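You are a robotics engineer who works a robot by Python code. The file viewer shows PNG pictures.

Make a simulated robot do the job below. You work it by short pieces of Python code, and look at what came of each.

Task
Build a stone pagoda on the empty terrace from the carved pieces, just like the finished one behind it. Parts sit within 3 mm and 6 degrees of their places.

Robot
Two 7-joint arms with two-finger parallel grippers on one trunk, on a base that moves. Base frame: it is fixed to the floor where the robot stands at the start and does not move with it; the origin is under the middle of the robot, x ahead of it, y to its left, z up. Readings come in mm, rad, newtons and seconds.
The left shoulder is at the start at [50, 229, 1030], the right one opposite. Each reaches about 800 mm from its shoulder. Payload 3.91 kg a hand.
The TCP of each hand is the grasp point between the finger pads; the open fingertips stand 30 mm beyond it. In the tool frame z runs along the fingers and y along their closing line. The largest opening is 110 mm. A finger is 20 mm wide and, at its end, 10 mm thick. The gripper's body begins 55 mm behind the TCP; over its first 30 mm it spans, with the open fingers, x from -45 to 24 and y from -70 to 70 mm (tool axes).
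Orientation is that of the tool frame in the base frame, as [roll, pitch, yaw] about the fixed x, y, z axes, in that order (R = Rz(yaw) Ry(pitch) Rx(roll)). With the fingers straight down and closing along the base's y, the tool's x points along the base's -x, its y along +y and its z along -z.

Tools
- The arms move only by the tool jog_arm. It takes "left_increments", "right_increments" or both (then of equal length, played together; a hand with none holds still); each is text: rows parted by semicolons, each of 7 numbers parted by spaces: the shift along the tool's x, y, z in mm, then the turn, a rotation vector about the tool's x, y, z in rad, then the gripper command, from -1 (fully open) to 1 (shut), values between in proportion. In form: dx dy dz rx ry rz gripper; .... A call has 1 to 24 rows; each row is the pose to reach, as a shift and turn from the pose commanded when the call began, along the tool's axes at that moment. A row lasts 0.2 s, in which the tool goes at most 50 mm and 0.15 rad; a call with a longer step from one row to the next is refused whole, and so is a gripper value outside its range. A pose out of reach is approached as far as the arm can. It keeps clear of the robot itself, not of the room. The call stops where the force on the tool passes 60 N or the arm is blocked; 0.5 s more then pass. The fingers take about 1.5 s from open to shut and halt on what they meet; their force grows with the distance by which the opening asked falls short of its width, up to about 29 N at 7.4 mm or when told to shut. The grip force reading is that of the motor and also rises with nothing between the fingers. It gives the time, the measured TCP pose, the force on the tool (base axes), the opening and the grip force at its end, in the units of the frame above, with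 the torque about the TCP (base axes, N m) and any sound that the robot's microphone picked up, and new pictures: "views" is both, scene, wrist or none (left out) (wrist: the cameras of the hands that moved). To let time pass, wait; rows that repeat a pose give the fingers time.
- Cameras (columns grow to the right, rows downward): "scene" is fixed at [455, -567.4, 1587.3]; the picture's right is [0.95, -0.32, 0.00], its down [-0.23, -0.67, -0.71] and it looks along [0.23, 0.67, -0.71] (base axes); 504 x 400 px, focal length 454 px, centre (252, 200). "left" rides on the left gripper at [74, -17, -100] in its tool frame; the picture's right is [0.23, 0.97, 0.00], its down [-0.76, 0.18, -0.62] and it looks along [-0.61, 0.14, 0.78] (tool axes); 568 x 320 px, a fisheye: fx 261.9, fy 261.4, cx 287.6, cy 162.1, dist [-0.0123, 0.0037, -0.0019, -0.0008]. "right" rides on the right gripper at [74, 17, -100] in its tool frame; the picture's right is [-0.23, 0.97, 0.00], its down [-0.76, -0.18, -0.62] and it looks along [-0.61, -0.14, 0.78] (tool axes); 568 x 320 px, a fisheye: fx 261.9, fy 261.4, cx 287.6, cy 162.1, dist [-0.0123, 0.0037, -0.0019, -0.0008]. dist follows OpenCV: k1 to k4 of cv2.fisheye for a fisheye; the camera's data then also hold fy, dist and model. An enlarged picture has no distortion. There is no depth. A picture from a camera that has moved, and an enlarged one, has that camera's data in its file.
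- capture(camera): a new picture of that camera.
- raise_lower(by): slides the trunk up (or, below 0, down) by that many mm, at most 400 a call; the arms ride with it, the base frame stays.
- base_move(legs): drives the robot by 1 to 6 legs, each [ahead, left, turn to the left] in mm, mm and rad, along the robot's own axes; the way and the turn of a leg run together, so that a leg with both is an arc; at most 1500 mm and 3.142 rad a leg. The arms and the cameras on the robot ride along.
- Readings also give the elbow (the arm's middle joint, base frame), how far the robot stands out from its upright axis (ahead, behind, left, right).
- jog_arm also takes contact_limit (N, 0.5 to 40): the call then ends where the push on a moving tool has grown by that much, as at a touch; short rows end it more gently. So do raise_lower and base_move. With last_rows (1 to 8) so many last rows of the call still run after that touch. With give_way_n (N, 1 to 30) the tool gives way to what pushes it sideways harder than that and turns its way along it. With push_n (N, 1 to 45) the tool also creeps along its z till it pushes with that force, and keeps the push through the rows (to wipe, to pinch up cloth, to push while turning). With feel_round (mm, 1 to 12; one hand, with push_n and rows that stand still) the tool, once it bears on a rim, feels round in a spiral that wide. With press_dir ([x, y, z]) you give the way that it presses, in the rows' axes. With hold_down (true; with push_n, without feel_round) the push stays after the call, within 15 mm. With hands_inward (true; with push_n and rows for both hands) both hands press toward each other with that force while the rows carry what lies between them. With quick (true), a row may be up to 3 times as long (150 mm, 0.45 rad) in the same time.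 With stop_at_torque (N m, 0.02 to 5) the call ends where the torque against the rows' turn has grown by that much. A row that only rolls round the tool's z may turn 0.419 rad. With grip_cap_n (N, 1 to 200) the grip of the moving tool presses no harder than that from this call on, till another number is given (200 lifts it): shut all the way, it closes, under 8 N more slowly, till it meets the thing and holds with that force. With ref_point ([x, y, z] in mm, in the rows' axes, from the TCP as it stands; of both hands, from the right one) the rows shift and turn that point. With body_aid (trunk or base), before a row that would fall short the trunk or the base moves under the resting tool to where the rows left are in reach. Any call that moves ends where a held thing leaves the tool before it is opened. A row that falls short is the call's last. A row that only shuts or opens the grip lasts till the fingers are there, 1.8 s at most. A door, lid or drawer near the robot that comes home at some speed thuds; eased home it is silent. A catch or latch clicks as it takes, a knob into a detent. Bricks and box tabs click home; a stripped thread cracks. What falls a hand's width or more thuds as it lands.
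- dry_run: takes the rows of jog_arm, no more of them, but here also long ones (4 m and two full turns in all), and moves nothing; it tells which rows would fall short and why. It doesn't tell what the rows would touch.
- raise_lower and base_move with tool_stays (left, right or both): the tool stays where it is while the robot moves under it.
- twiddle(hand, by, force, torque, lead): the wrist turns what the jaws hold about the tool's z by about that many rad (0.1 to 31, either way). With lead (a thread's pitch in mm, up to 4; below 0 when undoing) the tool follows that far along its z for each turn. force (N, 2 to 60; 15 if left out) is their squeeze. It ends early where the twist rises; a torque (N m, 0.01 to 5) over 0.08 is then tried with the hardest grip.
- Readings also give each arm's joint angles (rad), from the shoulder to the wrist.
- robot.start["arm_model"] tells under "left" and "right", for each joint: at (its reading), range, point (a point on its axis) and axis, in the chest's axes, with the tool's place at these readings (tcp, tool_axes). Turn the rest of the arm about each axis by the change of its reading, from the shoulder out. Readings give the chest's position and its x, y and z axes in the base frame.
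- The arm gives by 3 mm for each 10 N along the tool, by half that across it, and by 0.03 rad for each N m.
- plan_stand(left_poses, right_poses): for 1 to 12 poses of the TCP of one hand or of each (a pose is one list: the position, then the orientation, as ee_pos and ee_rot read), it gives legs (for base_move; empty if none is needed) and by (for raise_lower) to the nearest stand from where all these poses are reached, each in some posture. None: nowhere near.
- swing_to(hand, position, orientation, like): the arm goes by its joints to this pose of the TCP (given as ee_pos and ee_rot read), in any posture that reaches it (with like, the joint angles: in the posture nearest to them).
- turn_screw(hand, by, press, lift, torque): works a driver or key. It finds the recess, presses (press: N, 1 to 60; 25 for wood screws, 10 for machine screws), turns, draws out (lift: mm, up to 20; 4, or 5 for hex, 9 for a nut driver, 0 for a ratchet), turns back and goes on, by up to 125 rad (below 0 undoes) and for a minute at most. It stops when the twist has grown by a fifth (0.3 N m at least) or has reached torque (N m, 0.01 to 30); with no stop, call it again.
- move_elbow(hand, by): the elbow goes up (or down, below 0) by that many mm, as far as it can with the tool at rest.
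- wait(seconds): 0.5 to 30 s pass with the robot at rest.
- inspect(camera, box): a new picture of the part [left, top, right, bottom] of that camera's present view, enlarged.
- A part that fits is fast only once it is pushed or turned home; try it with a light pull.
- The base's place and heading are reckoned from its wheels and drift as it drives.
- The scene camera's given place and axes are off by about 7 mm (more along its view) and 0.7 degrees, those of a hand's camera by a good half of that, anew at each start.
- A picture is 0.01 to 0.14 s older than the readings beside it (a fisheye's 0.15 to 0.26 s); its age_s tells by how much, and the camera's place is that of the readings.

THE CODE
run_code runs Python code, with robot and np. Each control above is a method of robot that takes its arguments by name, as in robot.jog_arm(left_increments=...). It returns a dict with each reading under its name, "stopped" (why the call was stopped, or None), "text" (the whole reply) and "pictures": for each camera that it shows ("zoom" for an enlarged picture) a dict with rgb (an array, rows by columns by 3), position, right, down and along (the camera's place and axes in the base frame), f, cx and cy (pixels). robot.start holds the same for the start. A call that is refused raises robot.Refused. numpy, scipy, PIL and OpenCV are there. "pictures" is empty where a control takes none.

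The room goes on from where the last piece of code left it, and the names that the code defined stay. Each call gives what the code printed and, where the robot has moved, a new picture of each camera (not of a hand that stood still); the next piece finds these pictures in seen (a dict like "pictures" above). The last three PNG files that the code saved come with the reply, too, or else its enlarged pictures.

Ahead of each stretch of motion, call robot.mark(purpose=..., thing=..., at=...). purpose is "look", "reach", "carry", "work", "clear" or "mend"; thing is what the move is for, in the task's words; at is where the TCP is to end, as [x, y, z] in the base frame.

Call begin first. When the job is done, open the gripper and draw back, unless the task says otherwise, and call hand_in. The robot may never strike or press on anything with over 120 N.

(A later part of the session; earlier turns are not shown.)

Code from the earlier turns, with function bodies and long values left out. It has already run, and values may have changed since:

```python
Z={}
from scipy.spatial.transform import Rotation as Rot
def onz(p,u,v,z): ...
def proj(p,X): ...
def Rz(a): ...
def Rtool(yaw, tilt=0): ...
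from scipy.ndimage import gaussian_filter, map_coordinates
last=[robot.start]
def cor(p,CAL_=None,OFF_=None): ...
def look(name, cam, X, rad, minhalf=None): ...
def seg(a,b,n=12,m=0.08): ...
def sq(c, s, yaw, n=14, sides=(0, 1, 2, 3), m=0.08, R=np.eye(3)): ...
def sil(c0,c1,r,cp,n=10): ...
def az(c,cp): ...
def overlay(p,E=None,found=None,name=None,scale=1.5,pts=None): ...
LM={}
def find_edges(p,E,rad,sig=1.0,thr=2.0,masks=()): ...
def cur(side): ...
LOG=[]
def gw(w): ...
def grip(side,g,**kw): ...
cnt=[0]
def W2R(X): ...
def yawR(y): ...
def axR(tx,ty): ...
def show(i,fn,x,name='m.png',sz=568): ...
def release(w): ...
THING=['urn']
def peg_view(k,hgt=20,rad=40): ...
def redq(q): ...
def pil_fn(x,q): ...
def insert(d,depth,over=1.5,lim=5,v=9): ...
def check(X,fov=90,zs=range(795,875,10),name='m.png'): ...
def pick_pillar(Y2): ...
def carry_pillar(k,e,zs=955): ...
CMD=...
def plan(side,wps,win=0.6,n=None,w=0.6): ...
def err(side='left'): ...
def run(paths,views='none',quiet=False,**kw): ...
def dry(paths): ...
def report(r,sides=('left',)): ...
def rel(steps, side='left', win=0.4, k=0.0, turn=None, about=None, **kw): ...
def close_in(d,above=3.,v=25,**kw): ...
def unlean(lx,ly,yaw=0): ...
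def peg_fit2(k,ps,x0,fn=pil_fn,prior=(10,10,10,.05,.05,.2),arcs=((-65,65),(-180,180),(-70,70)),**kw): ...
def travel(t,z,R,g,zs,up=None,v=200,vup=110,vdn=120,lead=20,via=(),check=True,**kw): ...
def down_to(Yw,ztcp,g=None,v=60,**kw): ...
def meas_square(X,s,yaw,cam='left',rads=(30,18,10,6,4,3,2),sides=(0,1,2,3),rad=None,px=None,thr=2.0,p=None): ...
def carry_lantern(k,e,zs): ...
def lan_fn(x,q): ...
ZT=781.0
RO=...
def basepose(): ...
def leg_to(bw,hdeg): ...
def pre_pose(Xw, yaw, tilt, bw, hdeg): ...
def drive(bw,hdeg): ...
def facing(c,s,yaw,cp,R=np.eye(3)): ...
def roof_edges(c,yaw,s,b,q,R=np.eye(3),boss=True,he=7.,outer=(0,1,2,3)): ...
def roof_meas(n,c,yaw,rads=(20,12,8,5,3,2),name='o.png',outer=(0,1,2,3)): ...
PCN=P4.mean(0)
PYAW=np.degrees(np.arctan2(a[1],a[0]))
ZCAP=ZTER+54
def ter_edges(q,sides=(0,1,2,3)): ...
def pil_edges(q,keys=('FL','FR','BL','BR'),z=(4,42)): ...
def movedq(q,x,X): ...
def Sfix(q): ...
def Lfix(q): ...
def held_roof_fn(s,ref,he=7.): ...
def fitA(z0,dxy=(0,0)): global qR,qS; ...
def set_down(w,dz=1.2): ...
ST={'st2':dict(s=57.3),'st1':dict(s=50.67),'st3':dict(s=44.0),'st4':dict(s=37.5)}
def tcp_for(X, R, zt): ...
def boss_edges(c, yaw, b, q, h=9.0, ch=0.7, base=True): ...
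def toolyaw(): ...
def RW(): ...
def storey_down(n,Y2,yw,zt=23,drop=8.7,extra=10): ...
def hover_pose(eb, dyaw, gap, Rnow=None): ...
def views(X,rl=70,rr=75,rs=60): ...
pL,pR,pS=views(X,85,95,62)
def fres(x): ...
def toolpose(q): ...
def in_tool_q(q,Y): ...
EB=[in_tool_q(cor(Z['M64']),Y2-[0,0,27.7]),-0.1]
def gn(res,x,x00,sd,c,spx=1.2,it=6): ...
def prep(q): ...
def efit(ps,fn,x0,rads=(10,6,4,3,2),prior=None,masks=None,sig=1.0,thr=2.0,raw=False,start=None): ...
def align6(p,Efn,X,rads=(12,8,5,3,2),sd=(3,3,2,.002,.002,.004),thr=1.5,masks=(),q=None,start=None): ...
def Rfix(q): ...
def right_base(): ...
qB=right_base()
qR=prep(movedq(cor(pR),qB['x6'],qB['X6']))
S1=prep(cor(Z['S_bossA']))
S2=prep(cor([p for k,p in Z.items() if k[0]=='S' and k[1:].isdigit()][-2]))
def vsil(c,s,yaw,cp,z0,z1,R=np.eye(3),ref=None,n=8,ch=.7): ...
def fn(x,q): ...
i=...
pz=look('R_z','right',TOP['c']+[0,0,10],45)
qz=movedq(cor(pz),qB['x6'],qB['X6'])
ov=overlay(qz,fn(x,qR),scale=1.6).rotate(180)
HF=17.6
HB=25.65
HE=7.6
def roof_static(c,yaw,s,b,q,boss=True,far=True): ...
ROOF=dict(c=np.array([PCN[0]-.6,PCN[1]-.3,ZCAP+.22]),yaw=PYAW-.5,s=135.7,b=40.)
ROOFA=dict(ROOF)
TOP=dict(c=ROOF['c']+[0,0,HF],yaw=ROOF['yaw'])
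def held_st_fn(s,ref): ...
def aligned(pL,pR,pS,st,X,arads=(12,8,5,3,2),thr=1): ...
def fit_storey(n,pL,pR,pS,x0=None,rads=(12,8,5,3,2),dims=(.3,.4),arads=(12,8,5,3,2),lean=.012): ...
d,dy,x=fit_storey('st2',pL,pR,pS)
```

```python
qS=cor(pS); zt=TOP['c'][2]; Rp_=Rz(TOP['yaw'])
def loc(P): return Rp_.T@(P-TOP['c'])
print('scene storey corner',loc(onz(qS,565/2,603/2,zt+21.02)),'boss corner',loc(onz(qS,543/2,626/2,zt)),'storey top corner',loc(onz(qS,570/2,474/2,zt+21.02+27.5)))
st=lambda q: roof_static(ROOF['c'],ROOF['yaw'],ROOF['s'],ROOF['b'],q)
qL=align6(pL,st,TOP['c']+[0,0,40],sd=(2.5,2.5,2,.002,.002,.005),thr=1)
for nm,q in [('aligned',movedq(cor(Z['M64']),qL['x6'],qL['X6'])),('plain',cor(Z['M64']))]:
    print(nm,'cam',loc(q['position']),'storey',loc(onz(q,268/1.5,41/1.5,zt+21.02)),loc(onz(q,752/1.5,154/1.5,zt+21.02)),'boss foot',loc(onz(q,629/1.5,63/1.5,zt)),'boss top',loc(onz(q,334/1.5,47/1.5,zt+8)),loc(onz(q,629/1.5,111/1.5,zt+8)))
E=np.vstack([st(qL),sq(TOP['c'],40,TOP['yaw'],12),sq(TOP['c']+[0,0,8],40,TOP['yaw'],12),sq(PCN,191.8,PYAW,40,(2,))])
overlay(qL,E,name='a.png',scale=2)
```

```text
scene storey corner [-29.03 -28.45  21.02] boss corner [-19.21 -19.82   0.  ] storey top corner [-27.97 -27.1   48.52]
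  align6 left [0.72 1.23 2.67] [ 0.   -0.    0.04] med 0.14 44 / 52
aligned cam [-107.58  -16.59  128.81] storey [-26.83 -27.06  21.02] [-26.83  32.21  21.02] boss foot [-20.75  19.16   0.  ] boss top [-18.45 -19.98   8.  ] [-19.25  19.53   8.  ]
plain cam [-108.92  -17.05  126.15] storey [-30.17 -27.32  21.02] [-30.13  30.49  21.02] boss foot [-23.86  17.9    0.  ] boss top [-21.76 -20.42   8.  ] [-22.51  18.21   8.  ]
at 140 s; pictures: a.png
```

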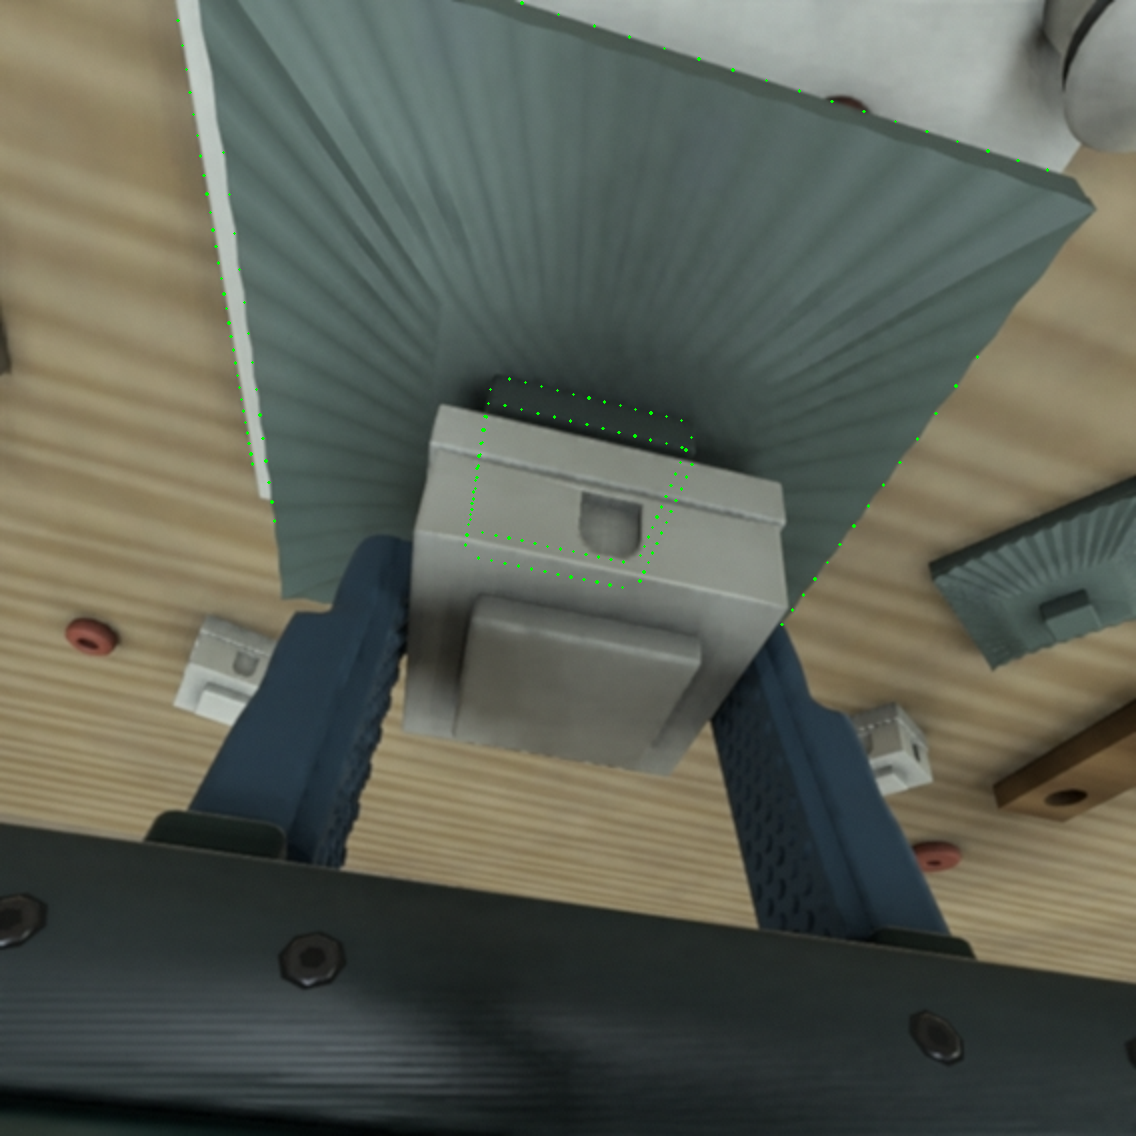

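```python
def settle(s=.5):
    r=robot.wait(seconds=s); last[0]=r; LOG.append(r); return r
r=settle(); report(r)
X=TOP['c']+[0,0,22]; pL,pR,pS=views(X,85,95,62)
d,dy,x=fit_storey('st2',pL,pR,pS)
```

```text
left t 140.6 pos [697.8  -2.8 933.7] yaw 37.63 z [0.2562, 0.2015, -0.9454] F [0.2, -0.3, -1.9] T [0.0, 0.04, 0.0] w 58.4 gf 29.0
   q [1.763, 0.792, -1.876, 2.232, 1.337, -1.592, 2.361] elbow [660.7, 250.4, 1176.3] chest [278.6, -96.6, 1139.5]
  align6 right [ 0.49 -1.36  0.59] [ 0.01  0.06 -0.11] med 0.18 170 / 172
  align6 right [-0.23 -0.11 -0.01] [-0. -0. -0.] med 0.24 104 / 104
  align6 left [ 0.69 -0.5  -0.2 ] [-0.01 -0.    0.08] med 0.18 46 / 52
by hand camera alone [-0.31  1.42 19.2 ] 0.24
piece-seat [-0.47  1.58 19.27] yaw 0.04 lean [ 0.27 -0.05] [58.61 27.7 ] 0.27 [72, 80, 43]
   left [-0.49  1.41 19.27] 0.20 0.28 [72]
   right [-0.56  1.34 19.25] 0.19 0.1 [80]
   scene [-0.13  2.13 19.27] 0.16 0.21 [42]
at 141 s; pictures: scene, m.png
```

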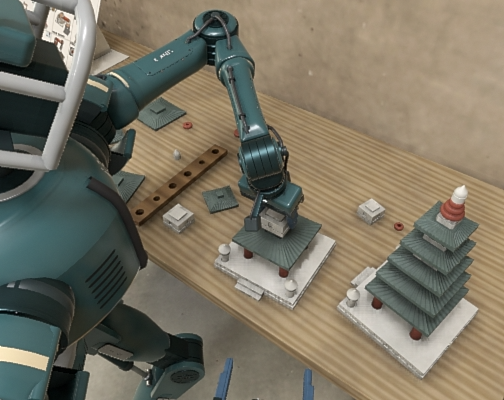

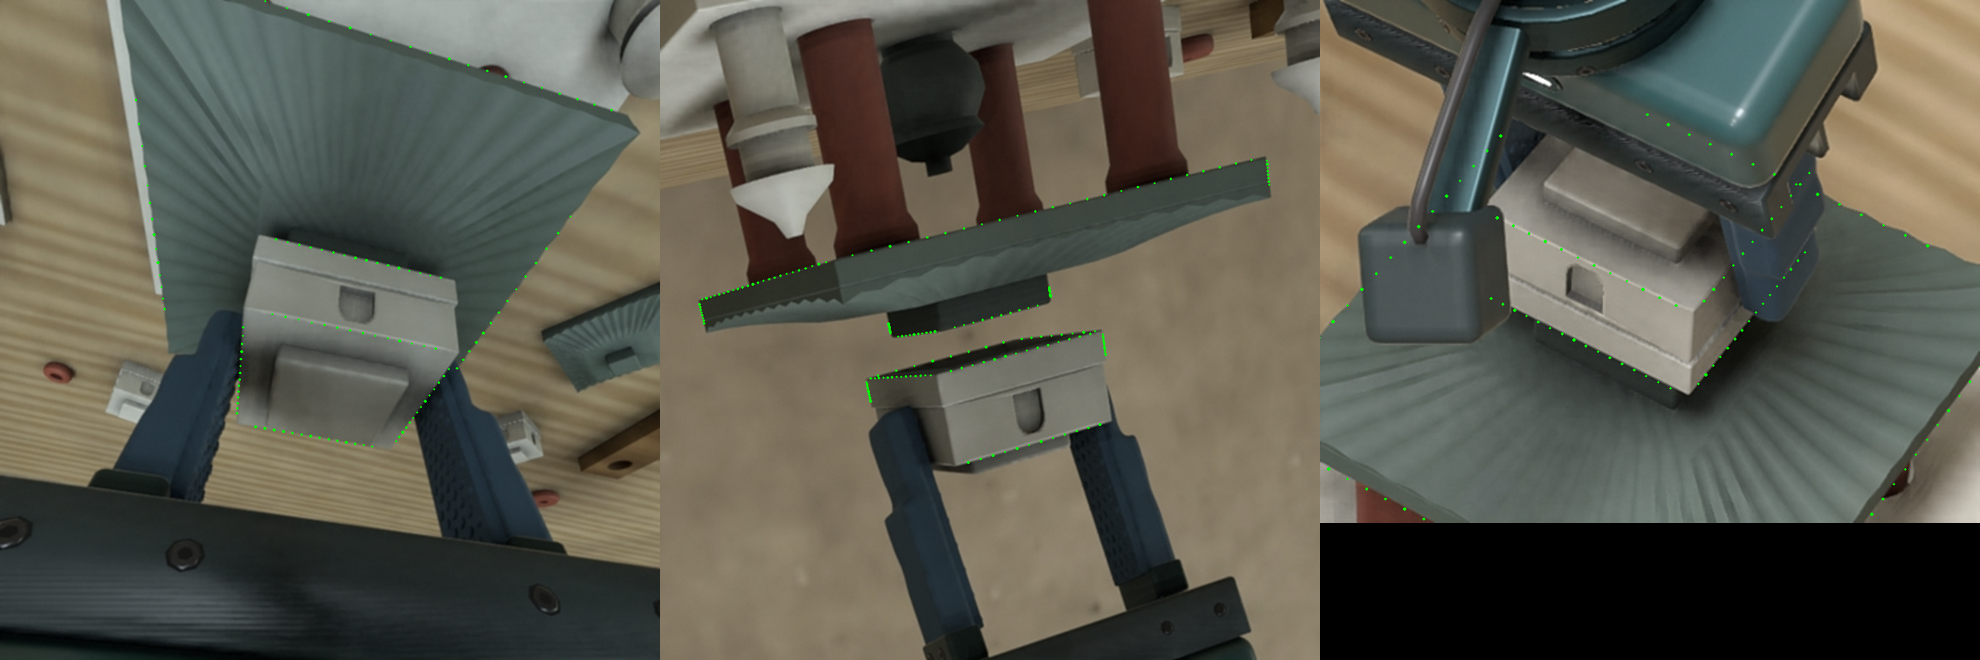

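```python
r=close_in(d,above=10.3,v=20); settle()
pL,pR,pS=views(TOP['c']+[0,0,16],85,95,62)
d,dy,x=fit_storey('st2',pL,pR,pS)
```

```text
err [-0.72  0.68  0.51  2.92  1.77 -4.16] F [-0.1, 0.3, -1.8]
   moved [-1.4 -1.1 -9. ] asked [ 0.46 -1.58 -8.97]
  align6 right [ 0.43 -1.41  0.63] [ 0.    0.07 -0.12] med 0.19 170 / 172
  align6 right [-0.38 -0.3   0.09] [-0. -0. -0.] med 0.22 103 / 104
  align6 left [ 0.7  -1.69 -0.18] [-0.01 -0.01  0.08] med 0.17 49 / 52
by hand camera alone [-0.37 -0.04 10.55] 0.21
piece-seat [-0.37  0.16 10.58] yaw 0.11 lean [ 0.15 -0.07] [58.61 27.72] 0.32 [72, 80, 44]
   left [-0.53  0.   10.58] 0.22 0.3 [72]
   right [-0.55 -0.36 10.57] 0.40 0.2 [80]
   scene [-0.17  0.49 10.58] 0.07 0.24 [44]
at 142 s; pictures: scene, left, m.png
```

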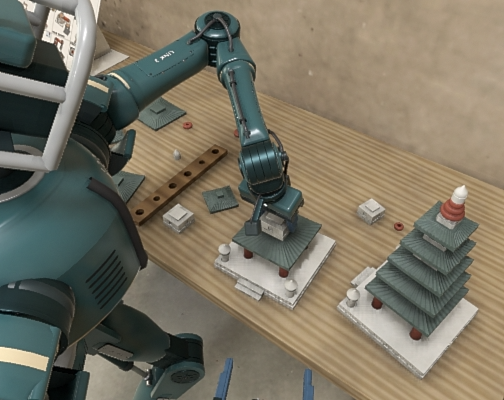

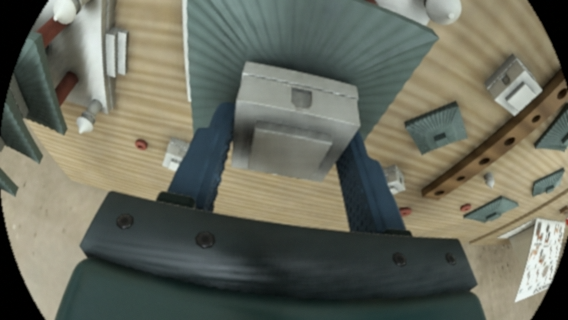

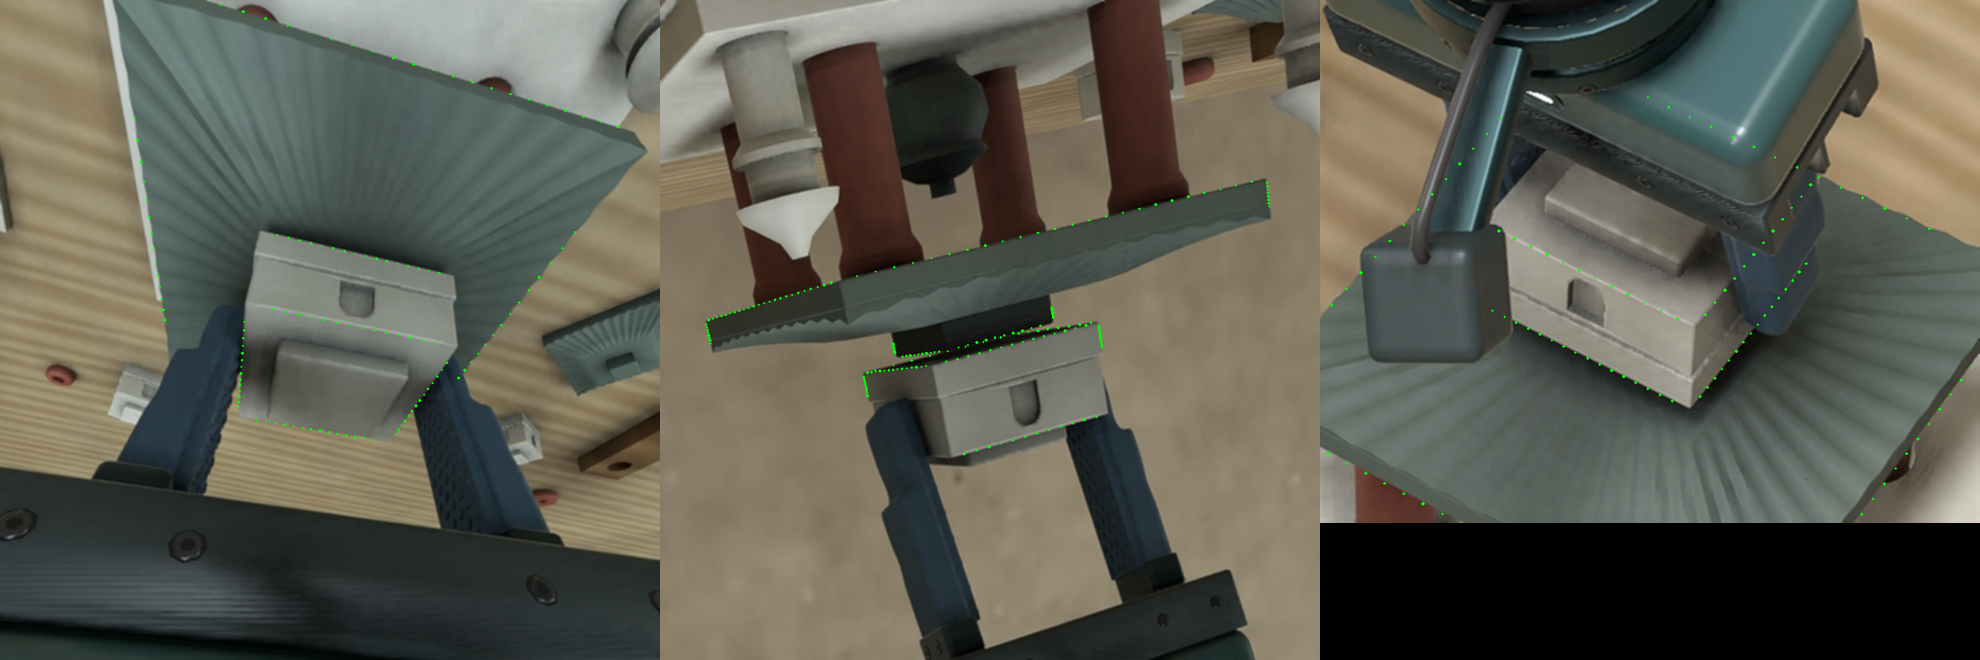

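```python
r=rel([([0.35,-0.15,-1.5],None,8),([0.35,-0.15,-(10.6+1.3)],None,8)],contact_limit=5); settle()
pL,pR,pS=views(TOP['c']+[0,0,12],85,95,62)
d,dy,x=fit_storey('st2',pL,pR,pS)
```

```text
left t 144.6 pos [696.8  -5.8 913.2] yaw 37.59 z [0.2589, 0.2011, -0.9447] F [0.9, 2.1, -0.4] T [0.0, 0.0, -0.03] w 58.4 gf 28.9
   q [1.735, 0.771, -1.918, 2.22, 1.29, -1.557, 2.384] elbow [664.7, 246.8, 1168.5] chest [279.1, -95.8, 1137.7]
   err [-0.67 -1.07  0.91  2.65 -0.97 -4.81] F [0.9, 2.1, -0.4]
   moved [  0.5  -2.  -11.5] asked [  0.35  -0.15 -11.9 ]
  align6 right [ 0.28 -1.58  0.62] [ 0.    0.05 -0.12] med 0.22 170 / 172
  align6 right [-0.01 -0.08 -0.09] [-0. -0. -0.] med 0.20 70 / 104
  align6 left [ 1.42 -0.79  0.38] [-0.01 -0.01  0.  ] med 0.14 49 / 52
by hand camera alone [-0.09 -0.84 -0.49] 0.12
piece-seat [-0.17 -0.74  0.04] yaw 0.01 lean [ 0.15 -0.06] [58.74 27.41] 0.37 [72, 80, 45]
   left [-0.32 -0.9   0.04] 0.07 0.33 [72]
   right [ 0.2  -0.04  0.13] 0.02 0.23 [80]
   scene [-0.08 -0.59  0.04] -0.17 0.41 [44]
at 145 s; pictures: scene, left, m.png
```

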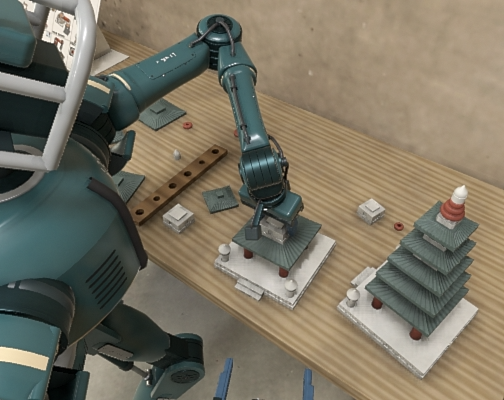

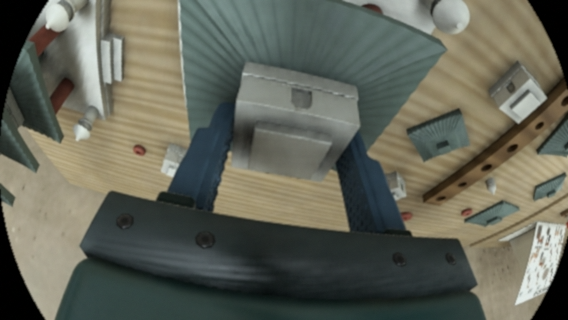

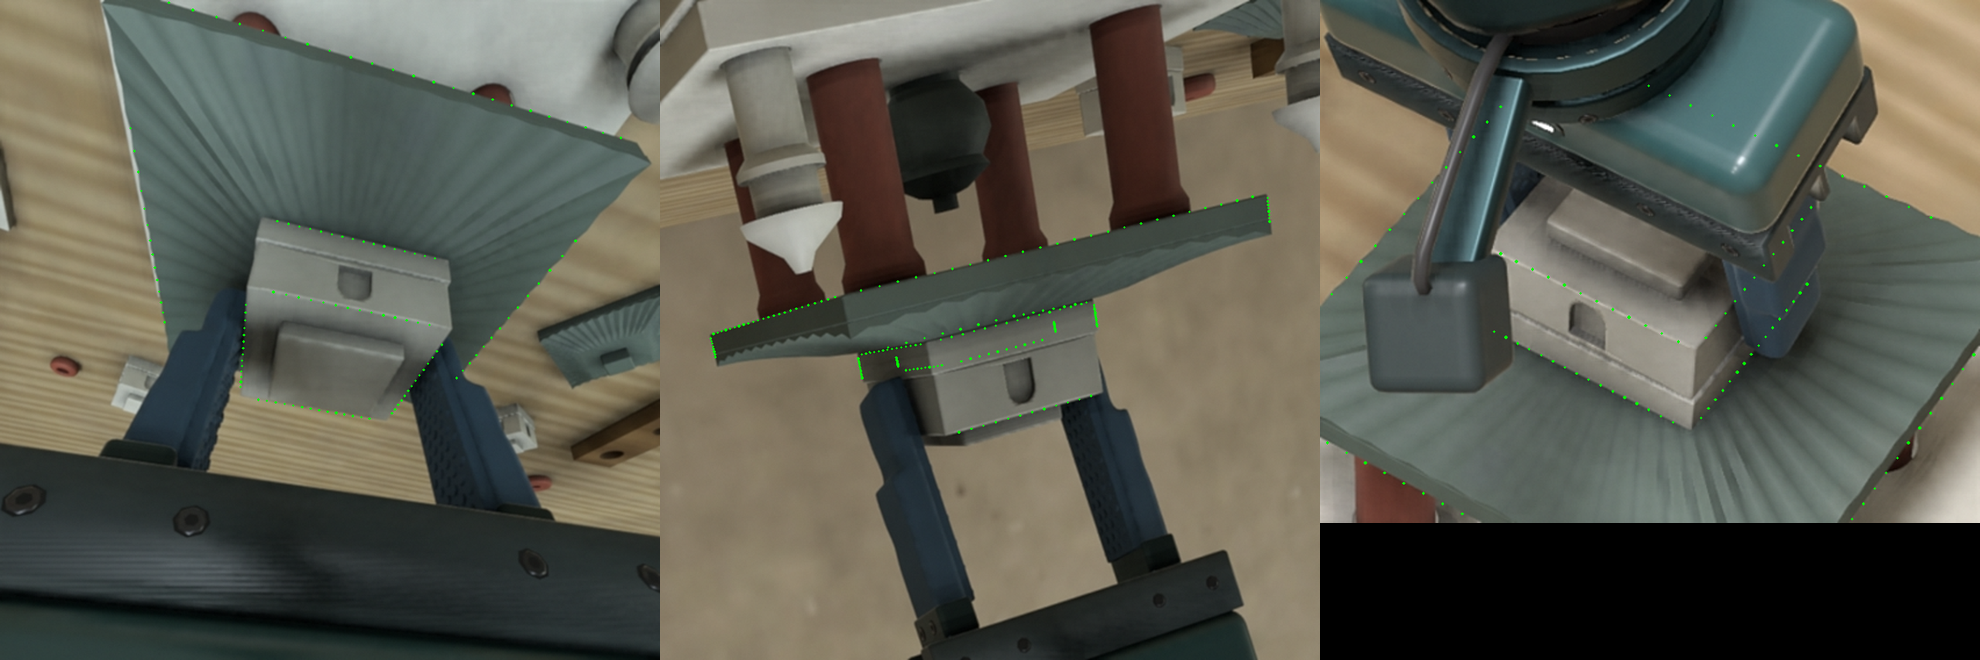

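```python
def roof_edges(c,yaw,s,b,q,R=np.eye(3),boss=True,outer=(0,1,2,3),ref=None):
    c=np.array(c,float); cp=q['position']; ax=R[:,2]; E=[]; ref=ref or (c,yaw)
    f=facing(ref[0],s+6,ref[1],cp); nf=[k for k in range(4) if k not in f and k in outer]; f=[k for k in f if k in outer]
    if f: E.append(sq(c,s,yaw,20,f,R=R))
    if nf: E.append(sq(c+ax*HE,s,yaw,20,nf,m=.2,R=R))
    if boss: E.append(sq(c+ax*(HB-.25),b-.8,yaw,10,m=.15,R=R))
    return np.vstack(E)
def roof_scene(n):
    cnt[0]+=1; p=look('S%d'%cnt[0],'scene',LM[n],RO[n]['s']*.72); ref=([*LM[n][:2],ZT],RO[n]['yaw'])
    fn=lambda x,q: roof_edges([x[0],x[1],ZT],x[2],x[3],0,q,boss=False,ref=ref)
    x,i=efit(p,fn,[*LM[n][:2],RO[n]['yaw'],RO[n]['s']],rads=(8,5,3,2),prior=[5,5,2,1],thr=1); print(n,x,i['med'],i['n']); LM[n][:2]=x[:2]; RO[n]['yaw']=x[2]; return i['ims'][0]
roof_scene('roofB').save('s.png')
STO=dict(c=x[:3].copy(),yaw=x[3],s=57.05)
r=release(72)
THING[0]='second roof'; t=W2R(LM['roofB'])
robot.mark(purpose='reach',thing=THING[0],at=[t[0],t[1],827])
r=travel(t,868,Rtool(yawR(RO['roofB']['yaw'])),gw(54),zs=955,up=38,lead=25,v=215,vdn=130); settle()
def roof_meas(n,c,yaw,rads=(20,12,8,5,3,2),name='o.png',outer=(0,1,2,3),bsd=.5):
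    s,b=RO[n]['s'],RO[n]['b']; cnt[0]+=1; p=look('M%d'%cnt[0],'left',np.array(c)+[0,0,15],s*.68); ref=(np.array(c),yaw)
    fn=lambda x,q: roof_edges(x[:3],x[3],s,x[4],q,outer=outer,ref=ref)
    x,i=efit(p,fn,[*c,yaw,b],rads=rads,prior=[8,8,5,2,bsd],thr=1); i['ims'][0].save(name); q=cor(p)
    tp,R=toolpose(q); ty=np.degrees(np.arctan2(-R[0,1],R[1,1])); e=in_tool_q(q,x[:3]+[0,0,HF]); dy=(x[3]-ty+45)%90-45
    print('roof',x,i['med'],i['n'],'flat top in tool',e,'gap %.1f'%(e[2]-FLC),'yaw-tool %.2f'%dy); return x,e,dy,x[:3]+[0,0,HF]-tp
FLC=28.0
xr,e,dy,dv=roof_meas('roofB',[*LM['roofB'][:2],ZT],RO['roofB']['yaw'])
```

```text
roofB [554.78 619.67  28.82 119.98] 0.13 [60]
left t 145.6 pos [696.7  -6.1 913.2] yaw 37.59 z [0.2574, 0.2, -0.9454] F [0.7, 0.1, -0.2] T [0.02, -0.02, -0.03] w 72.3 gf 0.2
   q [1.735, 0.771, -1.918, 2.22, 1.29, -1.557, 2.384] elbow [664.7, 246.8, 1168.5] chest [279.0, -96.0, 1137.7]
23 rows; every row is in reach
left t 150.5 pos [561.9 618.1 869.7] yaw 28.68 z [0.0014, 0.0037, -1.0] F [0.2, 0.8, -0.4] T [0.01, 0.0, 0.03] w 54.4 gf 0.1
   q [1.911, 2.073, -1.88, 1.107, 1.429, -1.489, -0.175] elbow [340.1, 416.0, 1083.4] chest [278.4, -96.7, 1135.0]
   err [ 1.76  1.03  1.7   3.71 -1.39  1.76] F [0.2, 0.8, -0.4]
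roof [554.24 621.22 781.13  28.74  33.47] 0.4 [118] flat top in tool [ 0.35  2.76 71.68] gap 43.7 yaw-tool -0.13
at 151 s; pictures: scene, left, s.png, o.png
```

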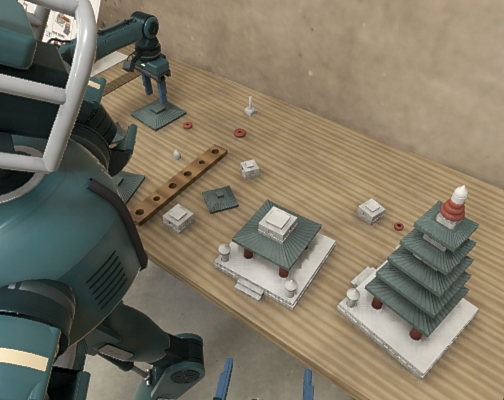

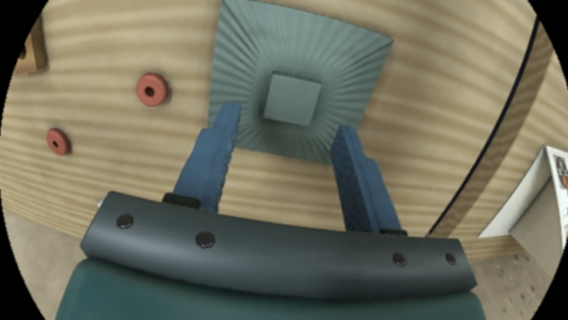

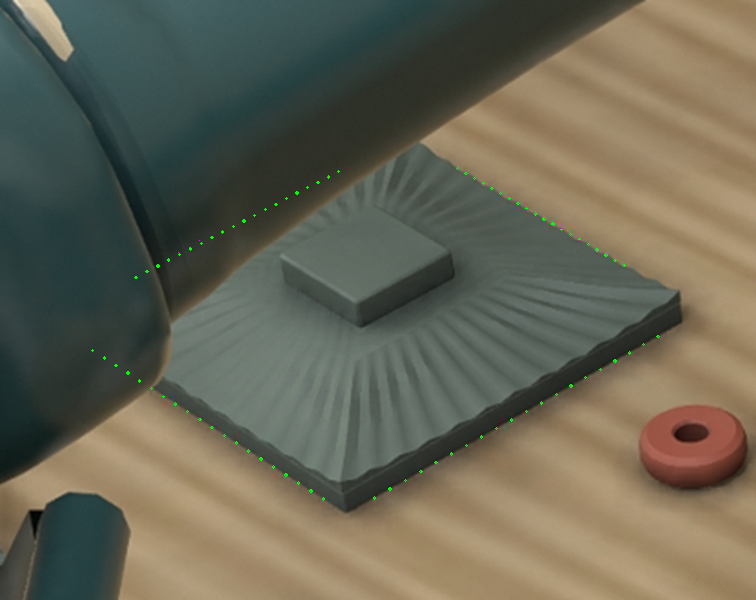

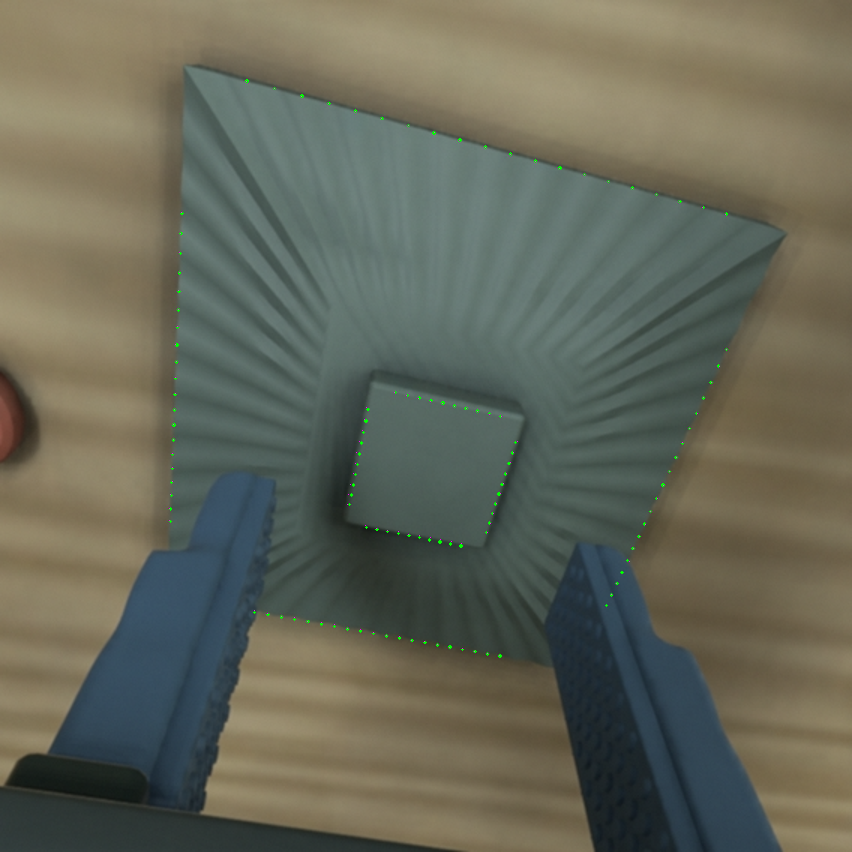

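```python
def storey_static(c,yaw,s,q,H=27.5,bs=None,bh=5.,boss=True):
    c=np.array(c,float); cp=q['position']; f=facing(c,s+2,yaw,cp); top=c+[0,0,H]
    if q['cam']=='right':
        E=[vsil(c,s,yaw,cp,16,H-1.5,n=14,ch=.3),sq(top,s,yaw,14,f)]
        if boss: E.append(sq(top+[0,0,bh-.1],bs-1.4,yaw,8,f,m=.15))
        return np.vstack(E)
    E=[sq(top,s,yaw,16),sq(c,s+1.65,yaw,12,f)]
    if boss: E.append(sq(top+[0,0,bh-.35],bs-.7,yaw,8,f,m=.15))
    return np.vstack(E)
def measure_storey(s,bs):
    global STO
    cnt[0]+=1; X=STO['c']+[0,0,16]; pR=look('R%d'%cnt[0],'right',X,55); pS=look('S%d'%cnt[0],'scene',X,50); qB=right_base(); qR=movedq(cor(pR),qB['x6'],qB['X6']); qS=cor(pS)
    fn=lambda x,q: storey_static(x[:3],x[3],x[4],q,x[5],x[6],x[7])
    x,i=efit([qR,qS],fn,[*STO['c'],STO['yaw'],s,27.5,bs,5],rads=(8,5,3,2),prior=[1,1,.4,.7,.3,.4,1,1],raw=True,thr=1); show(i,fn,x,sz=700)
    print('storey',x[:3]-[PCN[0],PCN[1],0],'yaw %.2f'%(x[3]-PYAW),x[4:],i['med'],i['n']); STO=dict(c=x[:3].copy(),yaw=x[3],s=x[4],H=x[5],bs=x[6],bh=x[7]); return x
measure_storey(57.05,40)
def roof_down(n,xr,e,dy,dv,gap=.8):
    d=dv+[0,0,FLC+gap]
    r=rel([([d[0],d[1],d[2]*.45],gw(RO[n]['b']+14),40),(d,None,40)],quiet=True,contact_limit=4,turn=np.radians([0,0,dy]) if abs(dy)>.6 else None); settle()
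    return roof_meas(n,xr[:3],xr[3],bsd=.1)
RO['roofB']['b']=33.5
xr,e,dy,dv=roof_down('roofB',xr,e,dy,dv)
```

```text
align6 right [ 0.52 -1.31  0.57] [ 0.01  0.05 -0.12] med 0.20 170 / 172
storey [ -0.55  -0.87 874.01] yaw -0.37 [57.01 27.29 37.72  5.9 ] 0.22 [72, 104]
   err [ 1.8   0.12  1.77  3.23 -0.52 -0.24] F [-0.2, 1.4, 1.1]
   moved [ -1.7   1.8 -43.2] asked [ -1.53   2.61 -42.87]
roof [554.51 621.5  779.67  28.74  33.52] 0.37 [115] flat top in tool [-0.1   0.32 28.98] gap 1.0 yaw-tool -0.07
at 154 s; pictures: scene, left, m.png, o.png
```

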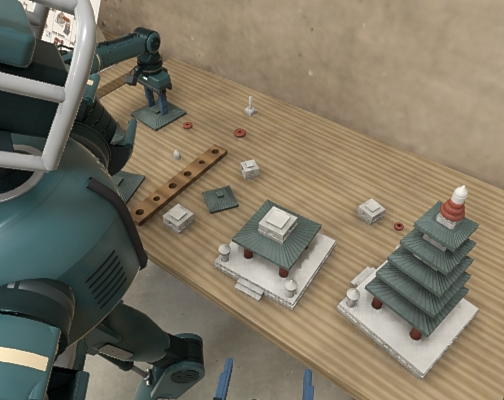

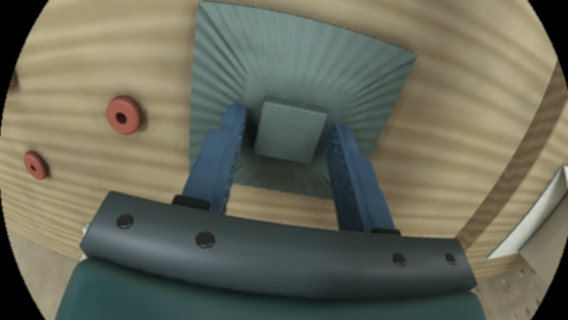

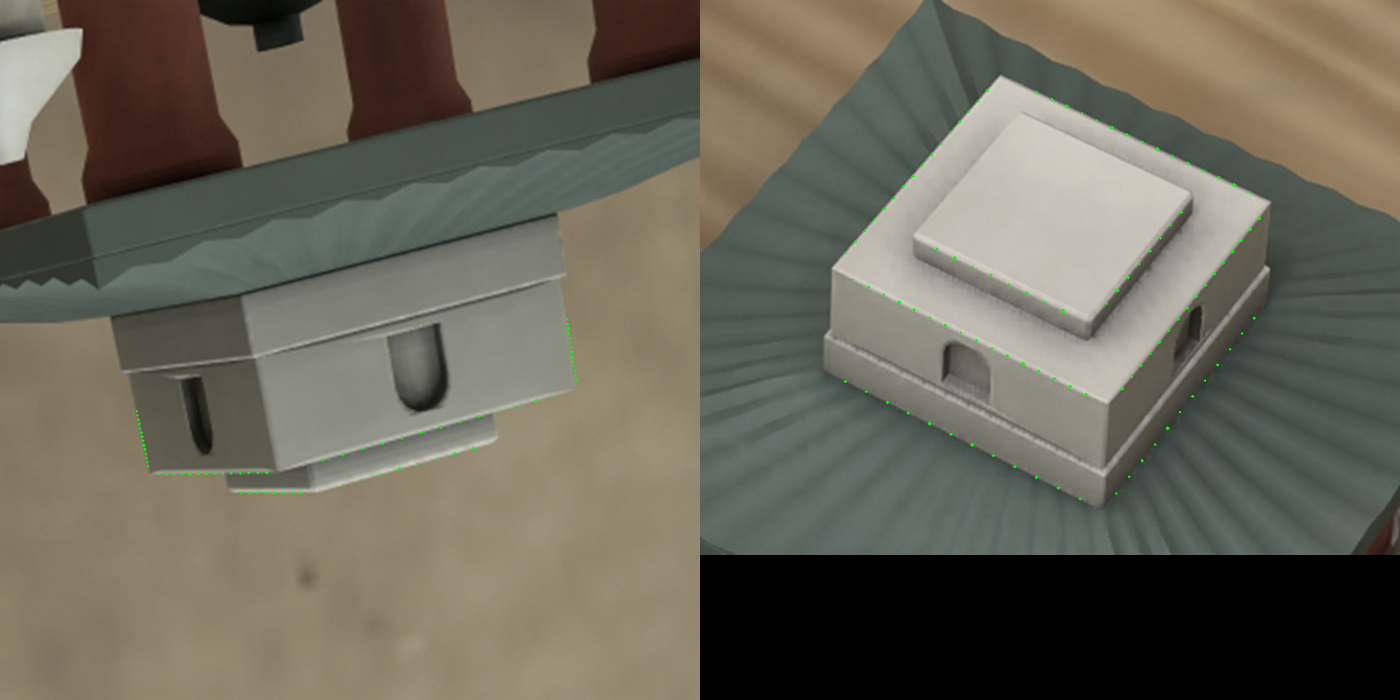

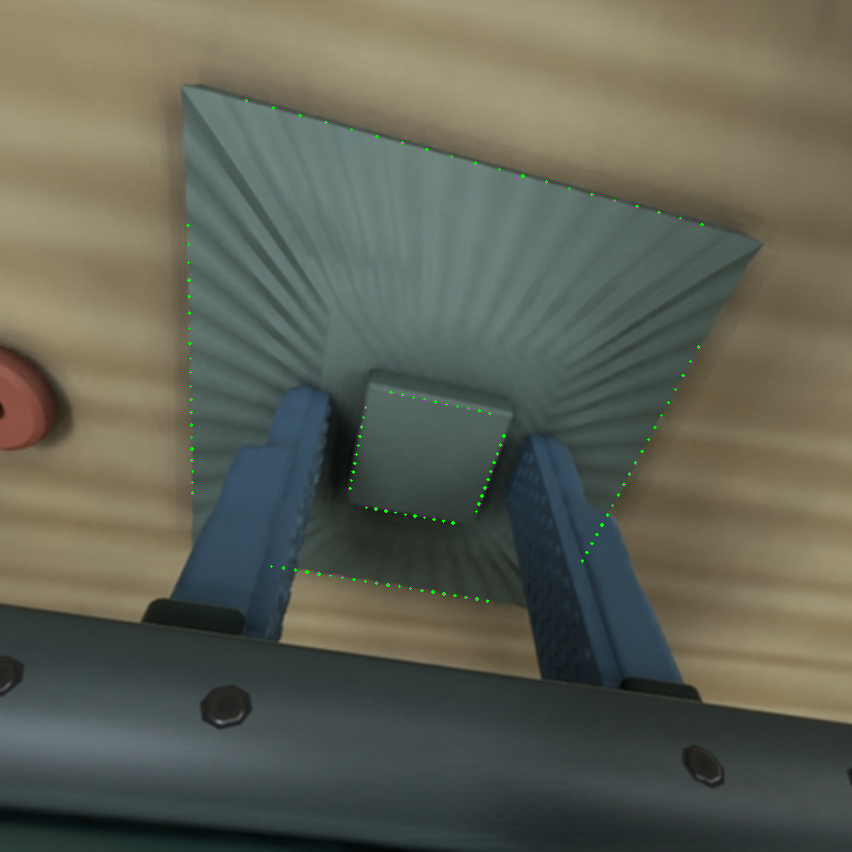

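```python
def fly(wps,check=True,win=0.6,**kw):
    P=plan('left',wps,win=win); d=dry({'left':P})[0]; print(len(P),'rows;',d)
    if check and 'every row' not in d: raise RuntimeError('not in reach')
    r=run({'left':P},**kw); settle(); return r
def carry(t,R,over=18,up=45,clear=170,lead=10,v=190,vup=100,vdn=70,via=()):
    p0=CMD['left'][0]; t=np.array(t,float); lp=np.array(via[-1][0]) if via else p0; d=(t-lp)*[1,1,0]; L=np.linalg.norm(d); d/=L; zs=t[2]+over
    wps=[(p0+[0,0,up],None,None,vup)]+[(np.array(p,float),Rv,None,v) for p,Rv in via]
    f=min(clear,L-25); Rm_=Rot.from_rotvec(Rot.from_matrix(R@CMD['left'][1].T).as_rotvec()*(1-f/L)).as_matrix()@CMD['left'][1] if not via else None
    wps+=[(np.array([*(t-d*f)[:2],zs]),Rm_,None,v),(np.array([*(t-d*lead)[:2],zs]),R,None,v),(t,None,None,vdn)]
    return fly(wps)
def leave(t,R,g,up=40,clear=120,over=45,lead=15,v=215,vup=110,vdn=120,via=()):
    p0=CMD['left'][0]; t=np.array(t,float); fp=np.array(via[0][0]) if via else t; lp=np.array(via[-1][0]) if via else p0
    d0=(fp-p0)*[1,1,0]; L=np.linalg.norm(d0); d0/=L; d1=(t-lp)*[1,1,0]; d1/=np.linalg.norm(d1)
    Rm_=Rot.from_rotvec(Rot.from_matrix(R@CMD['left'][1].T).as_rotvec()*min(1,clear/np.linalg.norm((t-p0)[:2]))).as_matrix()@CMD['left'][1]
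    wps=[(p0+[0,0,up],None,None,vup),(p0+d0*min(clear,L*.8)+[0,0,up+5],Rm_,None,v)]+[(np.array(p,float),Rv,g,v) for p,Rv in via]+[(t-d1*lead+[0,0,over],R,g,v),(t,None,None,vdn)]
    return fly(wps)
def held_pose(gap,turn=None):
    ty=np.degrees(np.arctan2(-CMD['left'][1][0,1],CMD['left'][1][1,1]))
    if turn is None: turn=(TOP['yaw']-YAWNOW[0]+45)%90-45
    Q=Rz(turn); return W2R(TOP['c']+[0,0,gap])-Q@cur('left')[1]@EB[0],Q@CMD['left'][1]
def grip_roof(n,xr):
    r=grip('left',1.); settle(); assert abs(r['left_gripper_width']-RO[n]['b'])<2.5
    xr,e,dy,dv=roof_meas(n,xr[:3],xr[3],bsd=.1); q=cor(Z['M%d'%cnt[0]])
    EB[:]=[in_tool_q(q,xr[:3]),dy]; YAWNOW[0]=xr[3]; print('EB',EB); return xr
YAWNOW=[0]
xr=grip_roof('roofB',xr)
TOP=dict(c=STO['c']+[0,0,STO['H']],yaw=STO['yaw'])
t,Rp=held_pose(16)
robot.mark(purpose='carry',thing=THING[0],at=(t-[0,0,16]).tolist())
r=carry(t,Rp,over=18,clear=190)
```

```text
left t 154.8 pos [560.4 619.7 826.9] yaw 28.62 z [-0.001, -0.0024, -1.0] F [-0.3, 0.1, 3.0] T [-0.01, 0.0, 0.0] w 33.7 gf 28.9
   q [2.023, 2.063, -2.058, 1.031, 1.433, -1.393, -0.206] elbow [350.7, 411.3, 1073.0] chest [278.1, -97.5, 1137.7]
roof [554.67 621.19 779.51  28.73  33.48] 0.34 [112] flat top in tool [-0.02  0.05 29.09] gap 1.1 yaw-tool -0.07
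EB [array([-0.01,  0.06, 46.69]), np.float64(-0.068292316681692)]
24 rows; every row is in reach
left t 160.7 pos [705.4  -2.3 963.3] yaw 37.22 z [-0.0038, 0.0017, -1.0] F [0.0, 0.1, -5.1] T [0.0, -0.02, -0.04] w 33.7 gf 28.9
   q [1.843, 0.923, -1.843, 2.103, 1.688, -1.445, 2.063] elbow [637.4, 286.6, 1190.8] chest [278.4, -96.0, 1141.4]
   err [ 2.39 -0.37 -0.69  1.64  3.77 -6.79] F [0.0, 0.1, -5.1]
at 161 s; pictures: scene, left, o.png
```

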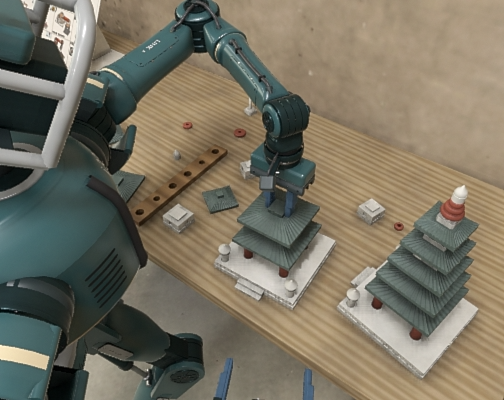

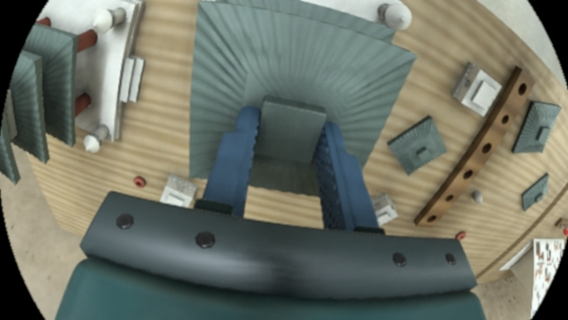

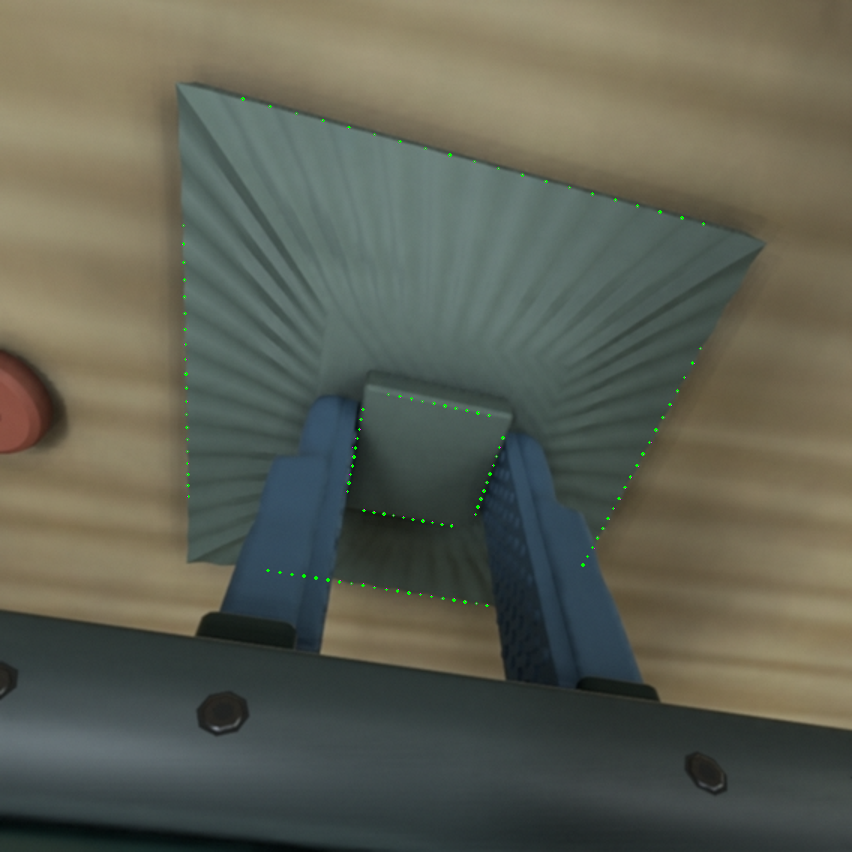

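```python
def held_roof_fn(s,ref):
    ref=np.array(ref,float)
    def fn(x,q):
        c=x[:3]; R=axR(x[4],x[5]); cp=q['position']; ax=R[:,2]; S=x[6]; f=facing(ref[:3],s+6,ref[3],cp); nf=[k for k in range(4) if k not in f]
        if q['cam']=='right':
            E=[sq(c,S,x[3],16,f,R=R,m=.05),vsil(c,S,x[3],cp,1,7.5,R,(ref[:3],s,ref[3]),14,ch=.3)]
            if cp[2]<ref[2]-8: E+=[sq(c,S,x[3],14,nf,R=R,m=.05)]
            return np.vstack(E)
        E=[sq(c+ax*HE,S,x[3],12,nf,m=.2,R=R)] if nf else []
        if f: E.append(sq(c,S,x[3],26,f,R=R,m=.04))
        return np.vstack(E)
    return fn
def fit_roof(n,gap,dxy=(0,0),rads=(10,6,4,3,2),lean=.006,sthr=1.2):
    s=RO[n]['s']; X=TOP['c']+[0,0,gap*.5]; pL,pR,pS=views(X+[0,0,4],s*.8,s*.78,s*.7)
    qB=right_base()
    stR=lambda q: storey_static(STO['c'],STO['yaw'],STO['s'],q,STO['H'],STO['bs'],STO['bh'],boss=gap>8) if gap>3 else vsil(STO['c'],STO['s'],STO['yaw'],q['position'],16,24,n=14,ch=.3)
    qR=align6(pR,stR,TOP['c'],rads=(4,3,2),sd=(.5,.5,.4,2e-4,2e-4,2e-4),thr=1,q=movedq(cor(pR),qB['x6'],qB['X6']))
    qS=cor(pS); qS['E0']=roof_static(ROOF['c'],ROOF['yaw'],ROOF['s'],ROOF['b'],qS,far=False)
    x0=[TOP['c'][0]+dxy[0],TOP['c'][1]+dxy[1],TOP['c'][2]+gap,TOP['yaw'],0,0,s-.2]; fn=held_roof_fn(s,x0)
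    y,ii=efit([qR],fn,x0,rads=(16,10,6,4,3,2),prior=[2,2,3,.5,lean,lean,.2],raw=True,thr=1.5); print('  right alone',y[:3]-TOP['c'],'%.2f'%(y[3]-TOP['yaw']),np.degrees(y[4:6]),ii['med'])
    x,i=efit([qR,qS],fn,x0,start=y,rads=rads,prior=[8,8,8,2,lean,lean,.2],raw=True,thr=sthr)
    d=x[:3]-TOP['c']; dy=x[3]-TOP['yaw']; print('piece-seat',d,'yaw %.2f'%dy,'lean',np.degrees(x[4:6]),x[6:],i['med'],i['n'])
    y,ii=efit([qS],fn,x,rads=(4,3,2),prior=[3,3,.001,1,1e-4,1e-4,1e-3],raw=True,thr=sthr); print('  scene alone',y[:3]-TOP['c'],'%.2f'%(y[3]-TOP['yaw']),ii['med'],ii['n'])
    # hand camera: place it by the held roof, then see whether the lower roof's front edge falls where it should
    q=cor(pL); tp,R=toolpose(q); ty=np.degrees(np.arctan2(-R[0,1],R[1,1])); cb=tp+R@EB[0]
    q=movedq(q,np.r_[x[:3]-cb,0,0,np.radians((x[3]-ty-EB[1]+45)%90-45)],cb)
    stL=lambda q: sq(ROOF['c']+[0,0,0 if facing(ROOF['c'],ROOF['s']+6,ROOF['yaw'],q['position']) else HE],ROOF['s'],ROOF['yaw'],24,(1,),m=.1)
    qL=align6(pL,stL,cb,rads=(8,5,3,2),sd=(3,3,.01,1e-5,1e-5,.01),thr=1,q=q); print('  hand camera: forward shift %.2f'%(Rz(TOP['yaw']).T@qL['x6'][:3])[0])
    i['qs']=[qL,qR,qS]; show(i,fn,x,sz=660); return d,dy,x
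d,dy,x=fit_roof('roofB',15,(1.5,0))
```

```text
align6 right [ 0.43 -1.34  0.63] [ 0.01  0.05 -0.11] med 0.18 170 / 172
  align6 right [-0.03 -0.1  -0.04] [ 0. -0. -0.] med 0.17 72 / 72
  right alone [ 0.42 -1.08 16.2 ] -0.14 [0.23 0.07] 0.11
piece-seat [-0.17 -2.02 16.1 ] yaw -0.21 lean [0.19 0.04] [119.67] 0.21 [83, 74]
  scene alone [-0.28 -2.01 16.1 ] -0.24 0.2 [74]
  align6 left [0.36 0.27 0.  ] [ 0.   -0.   -0.01] med 0.05 24 / 24
  hand camera: forward shift 0.45
at 161 s; pictures: m.png
```

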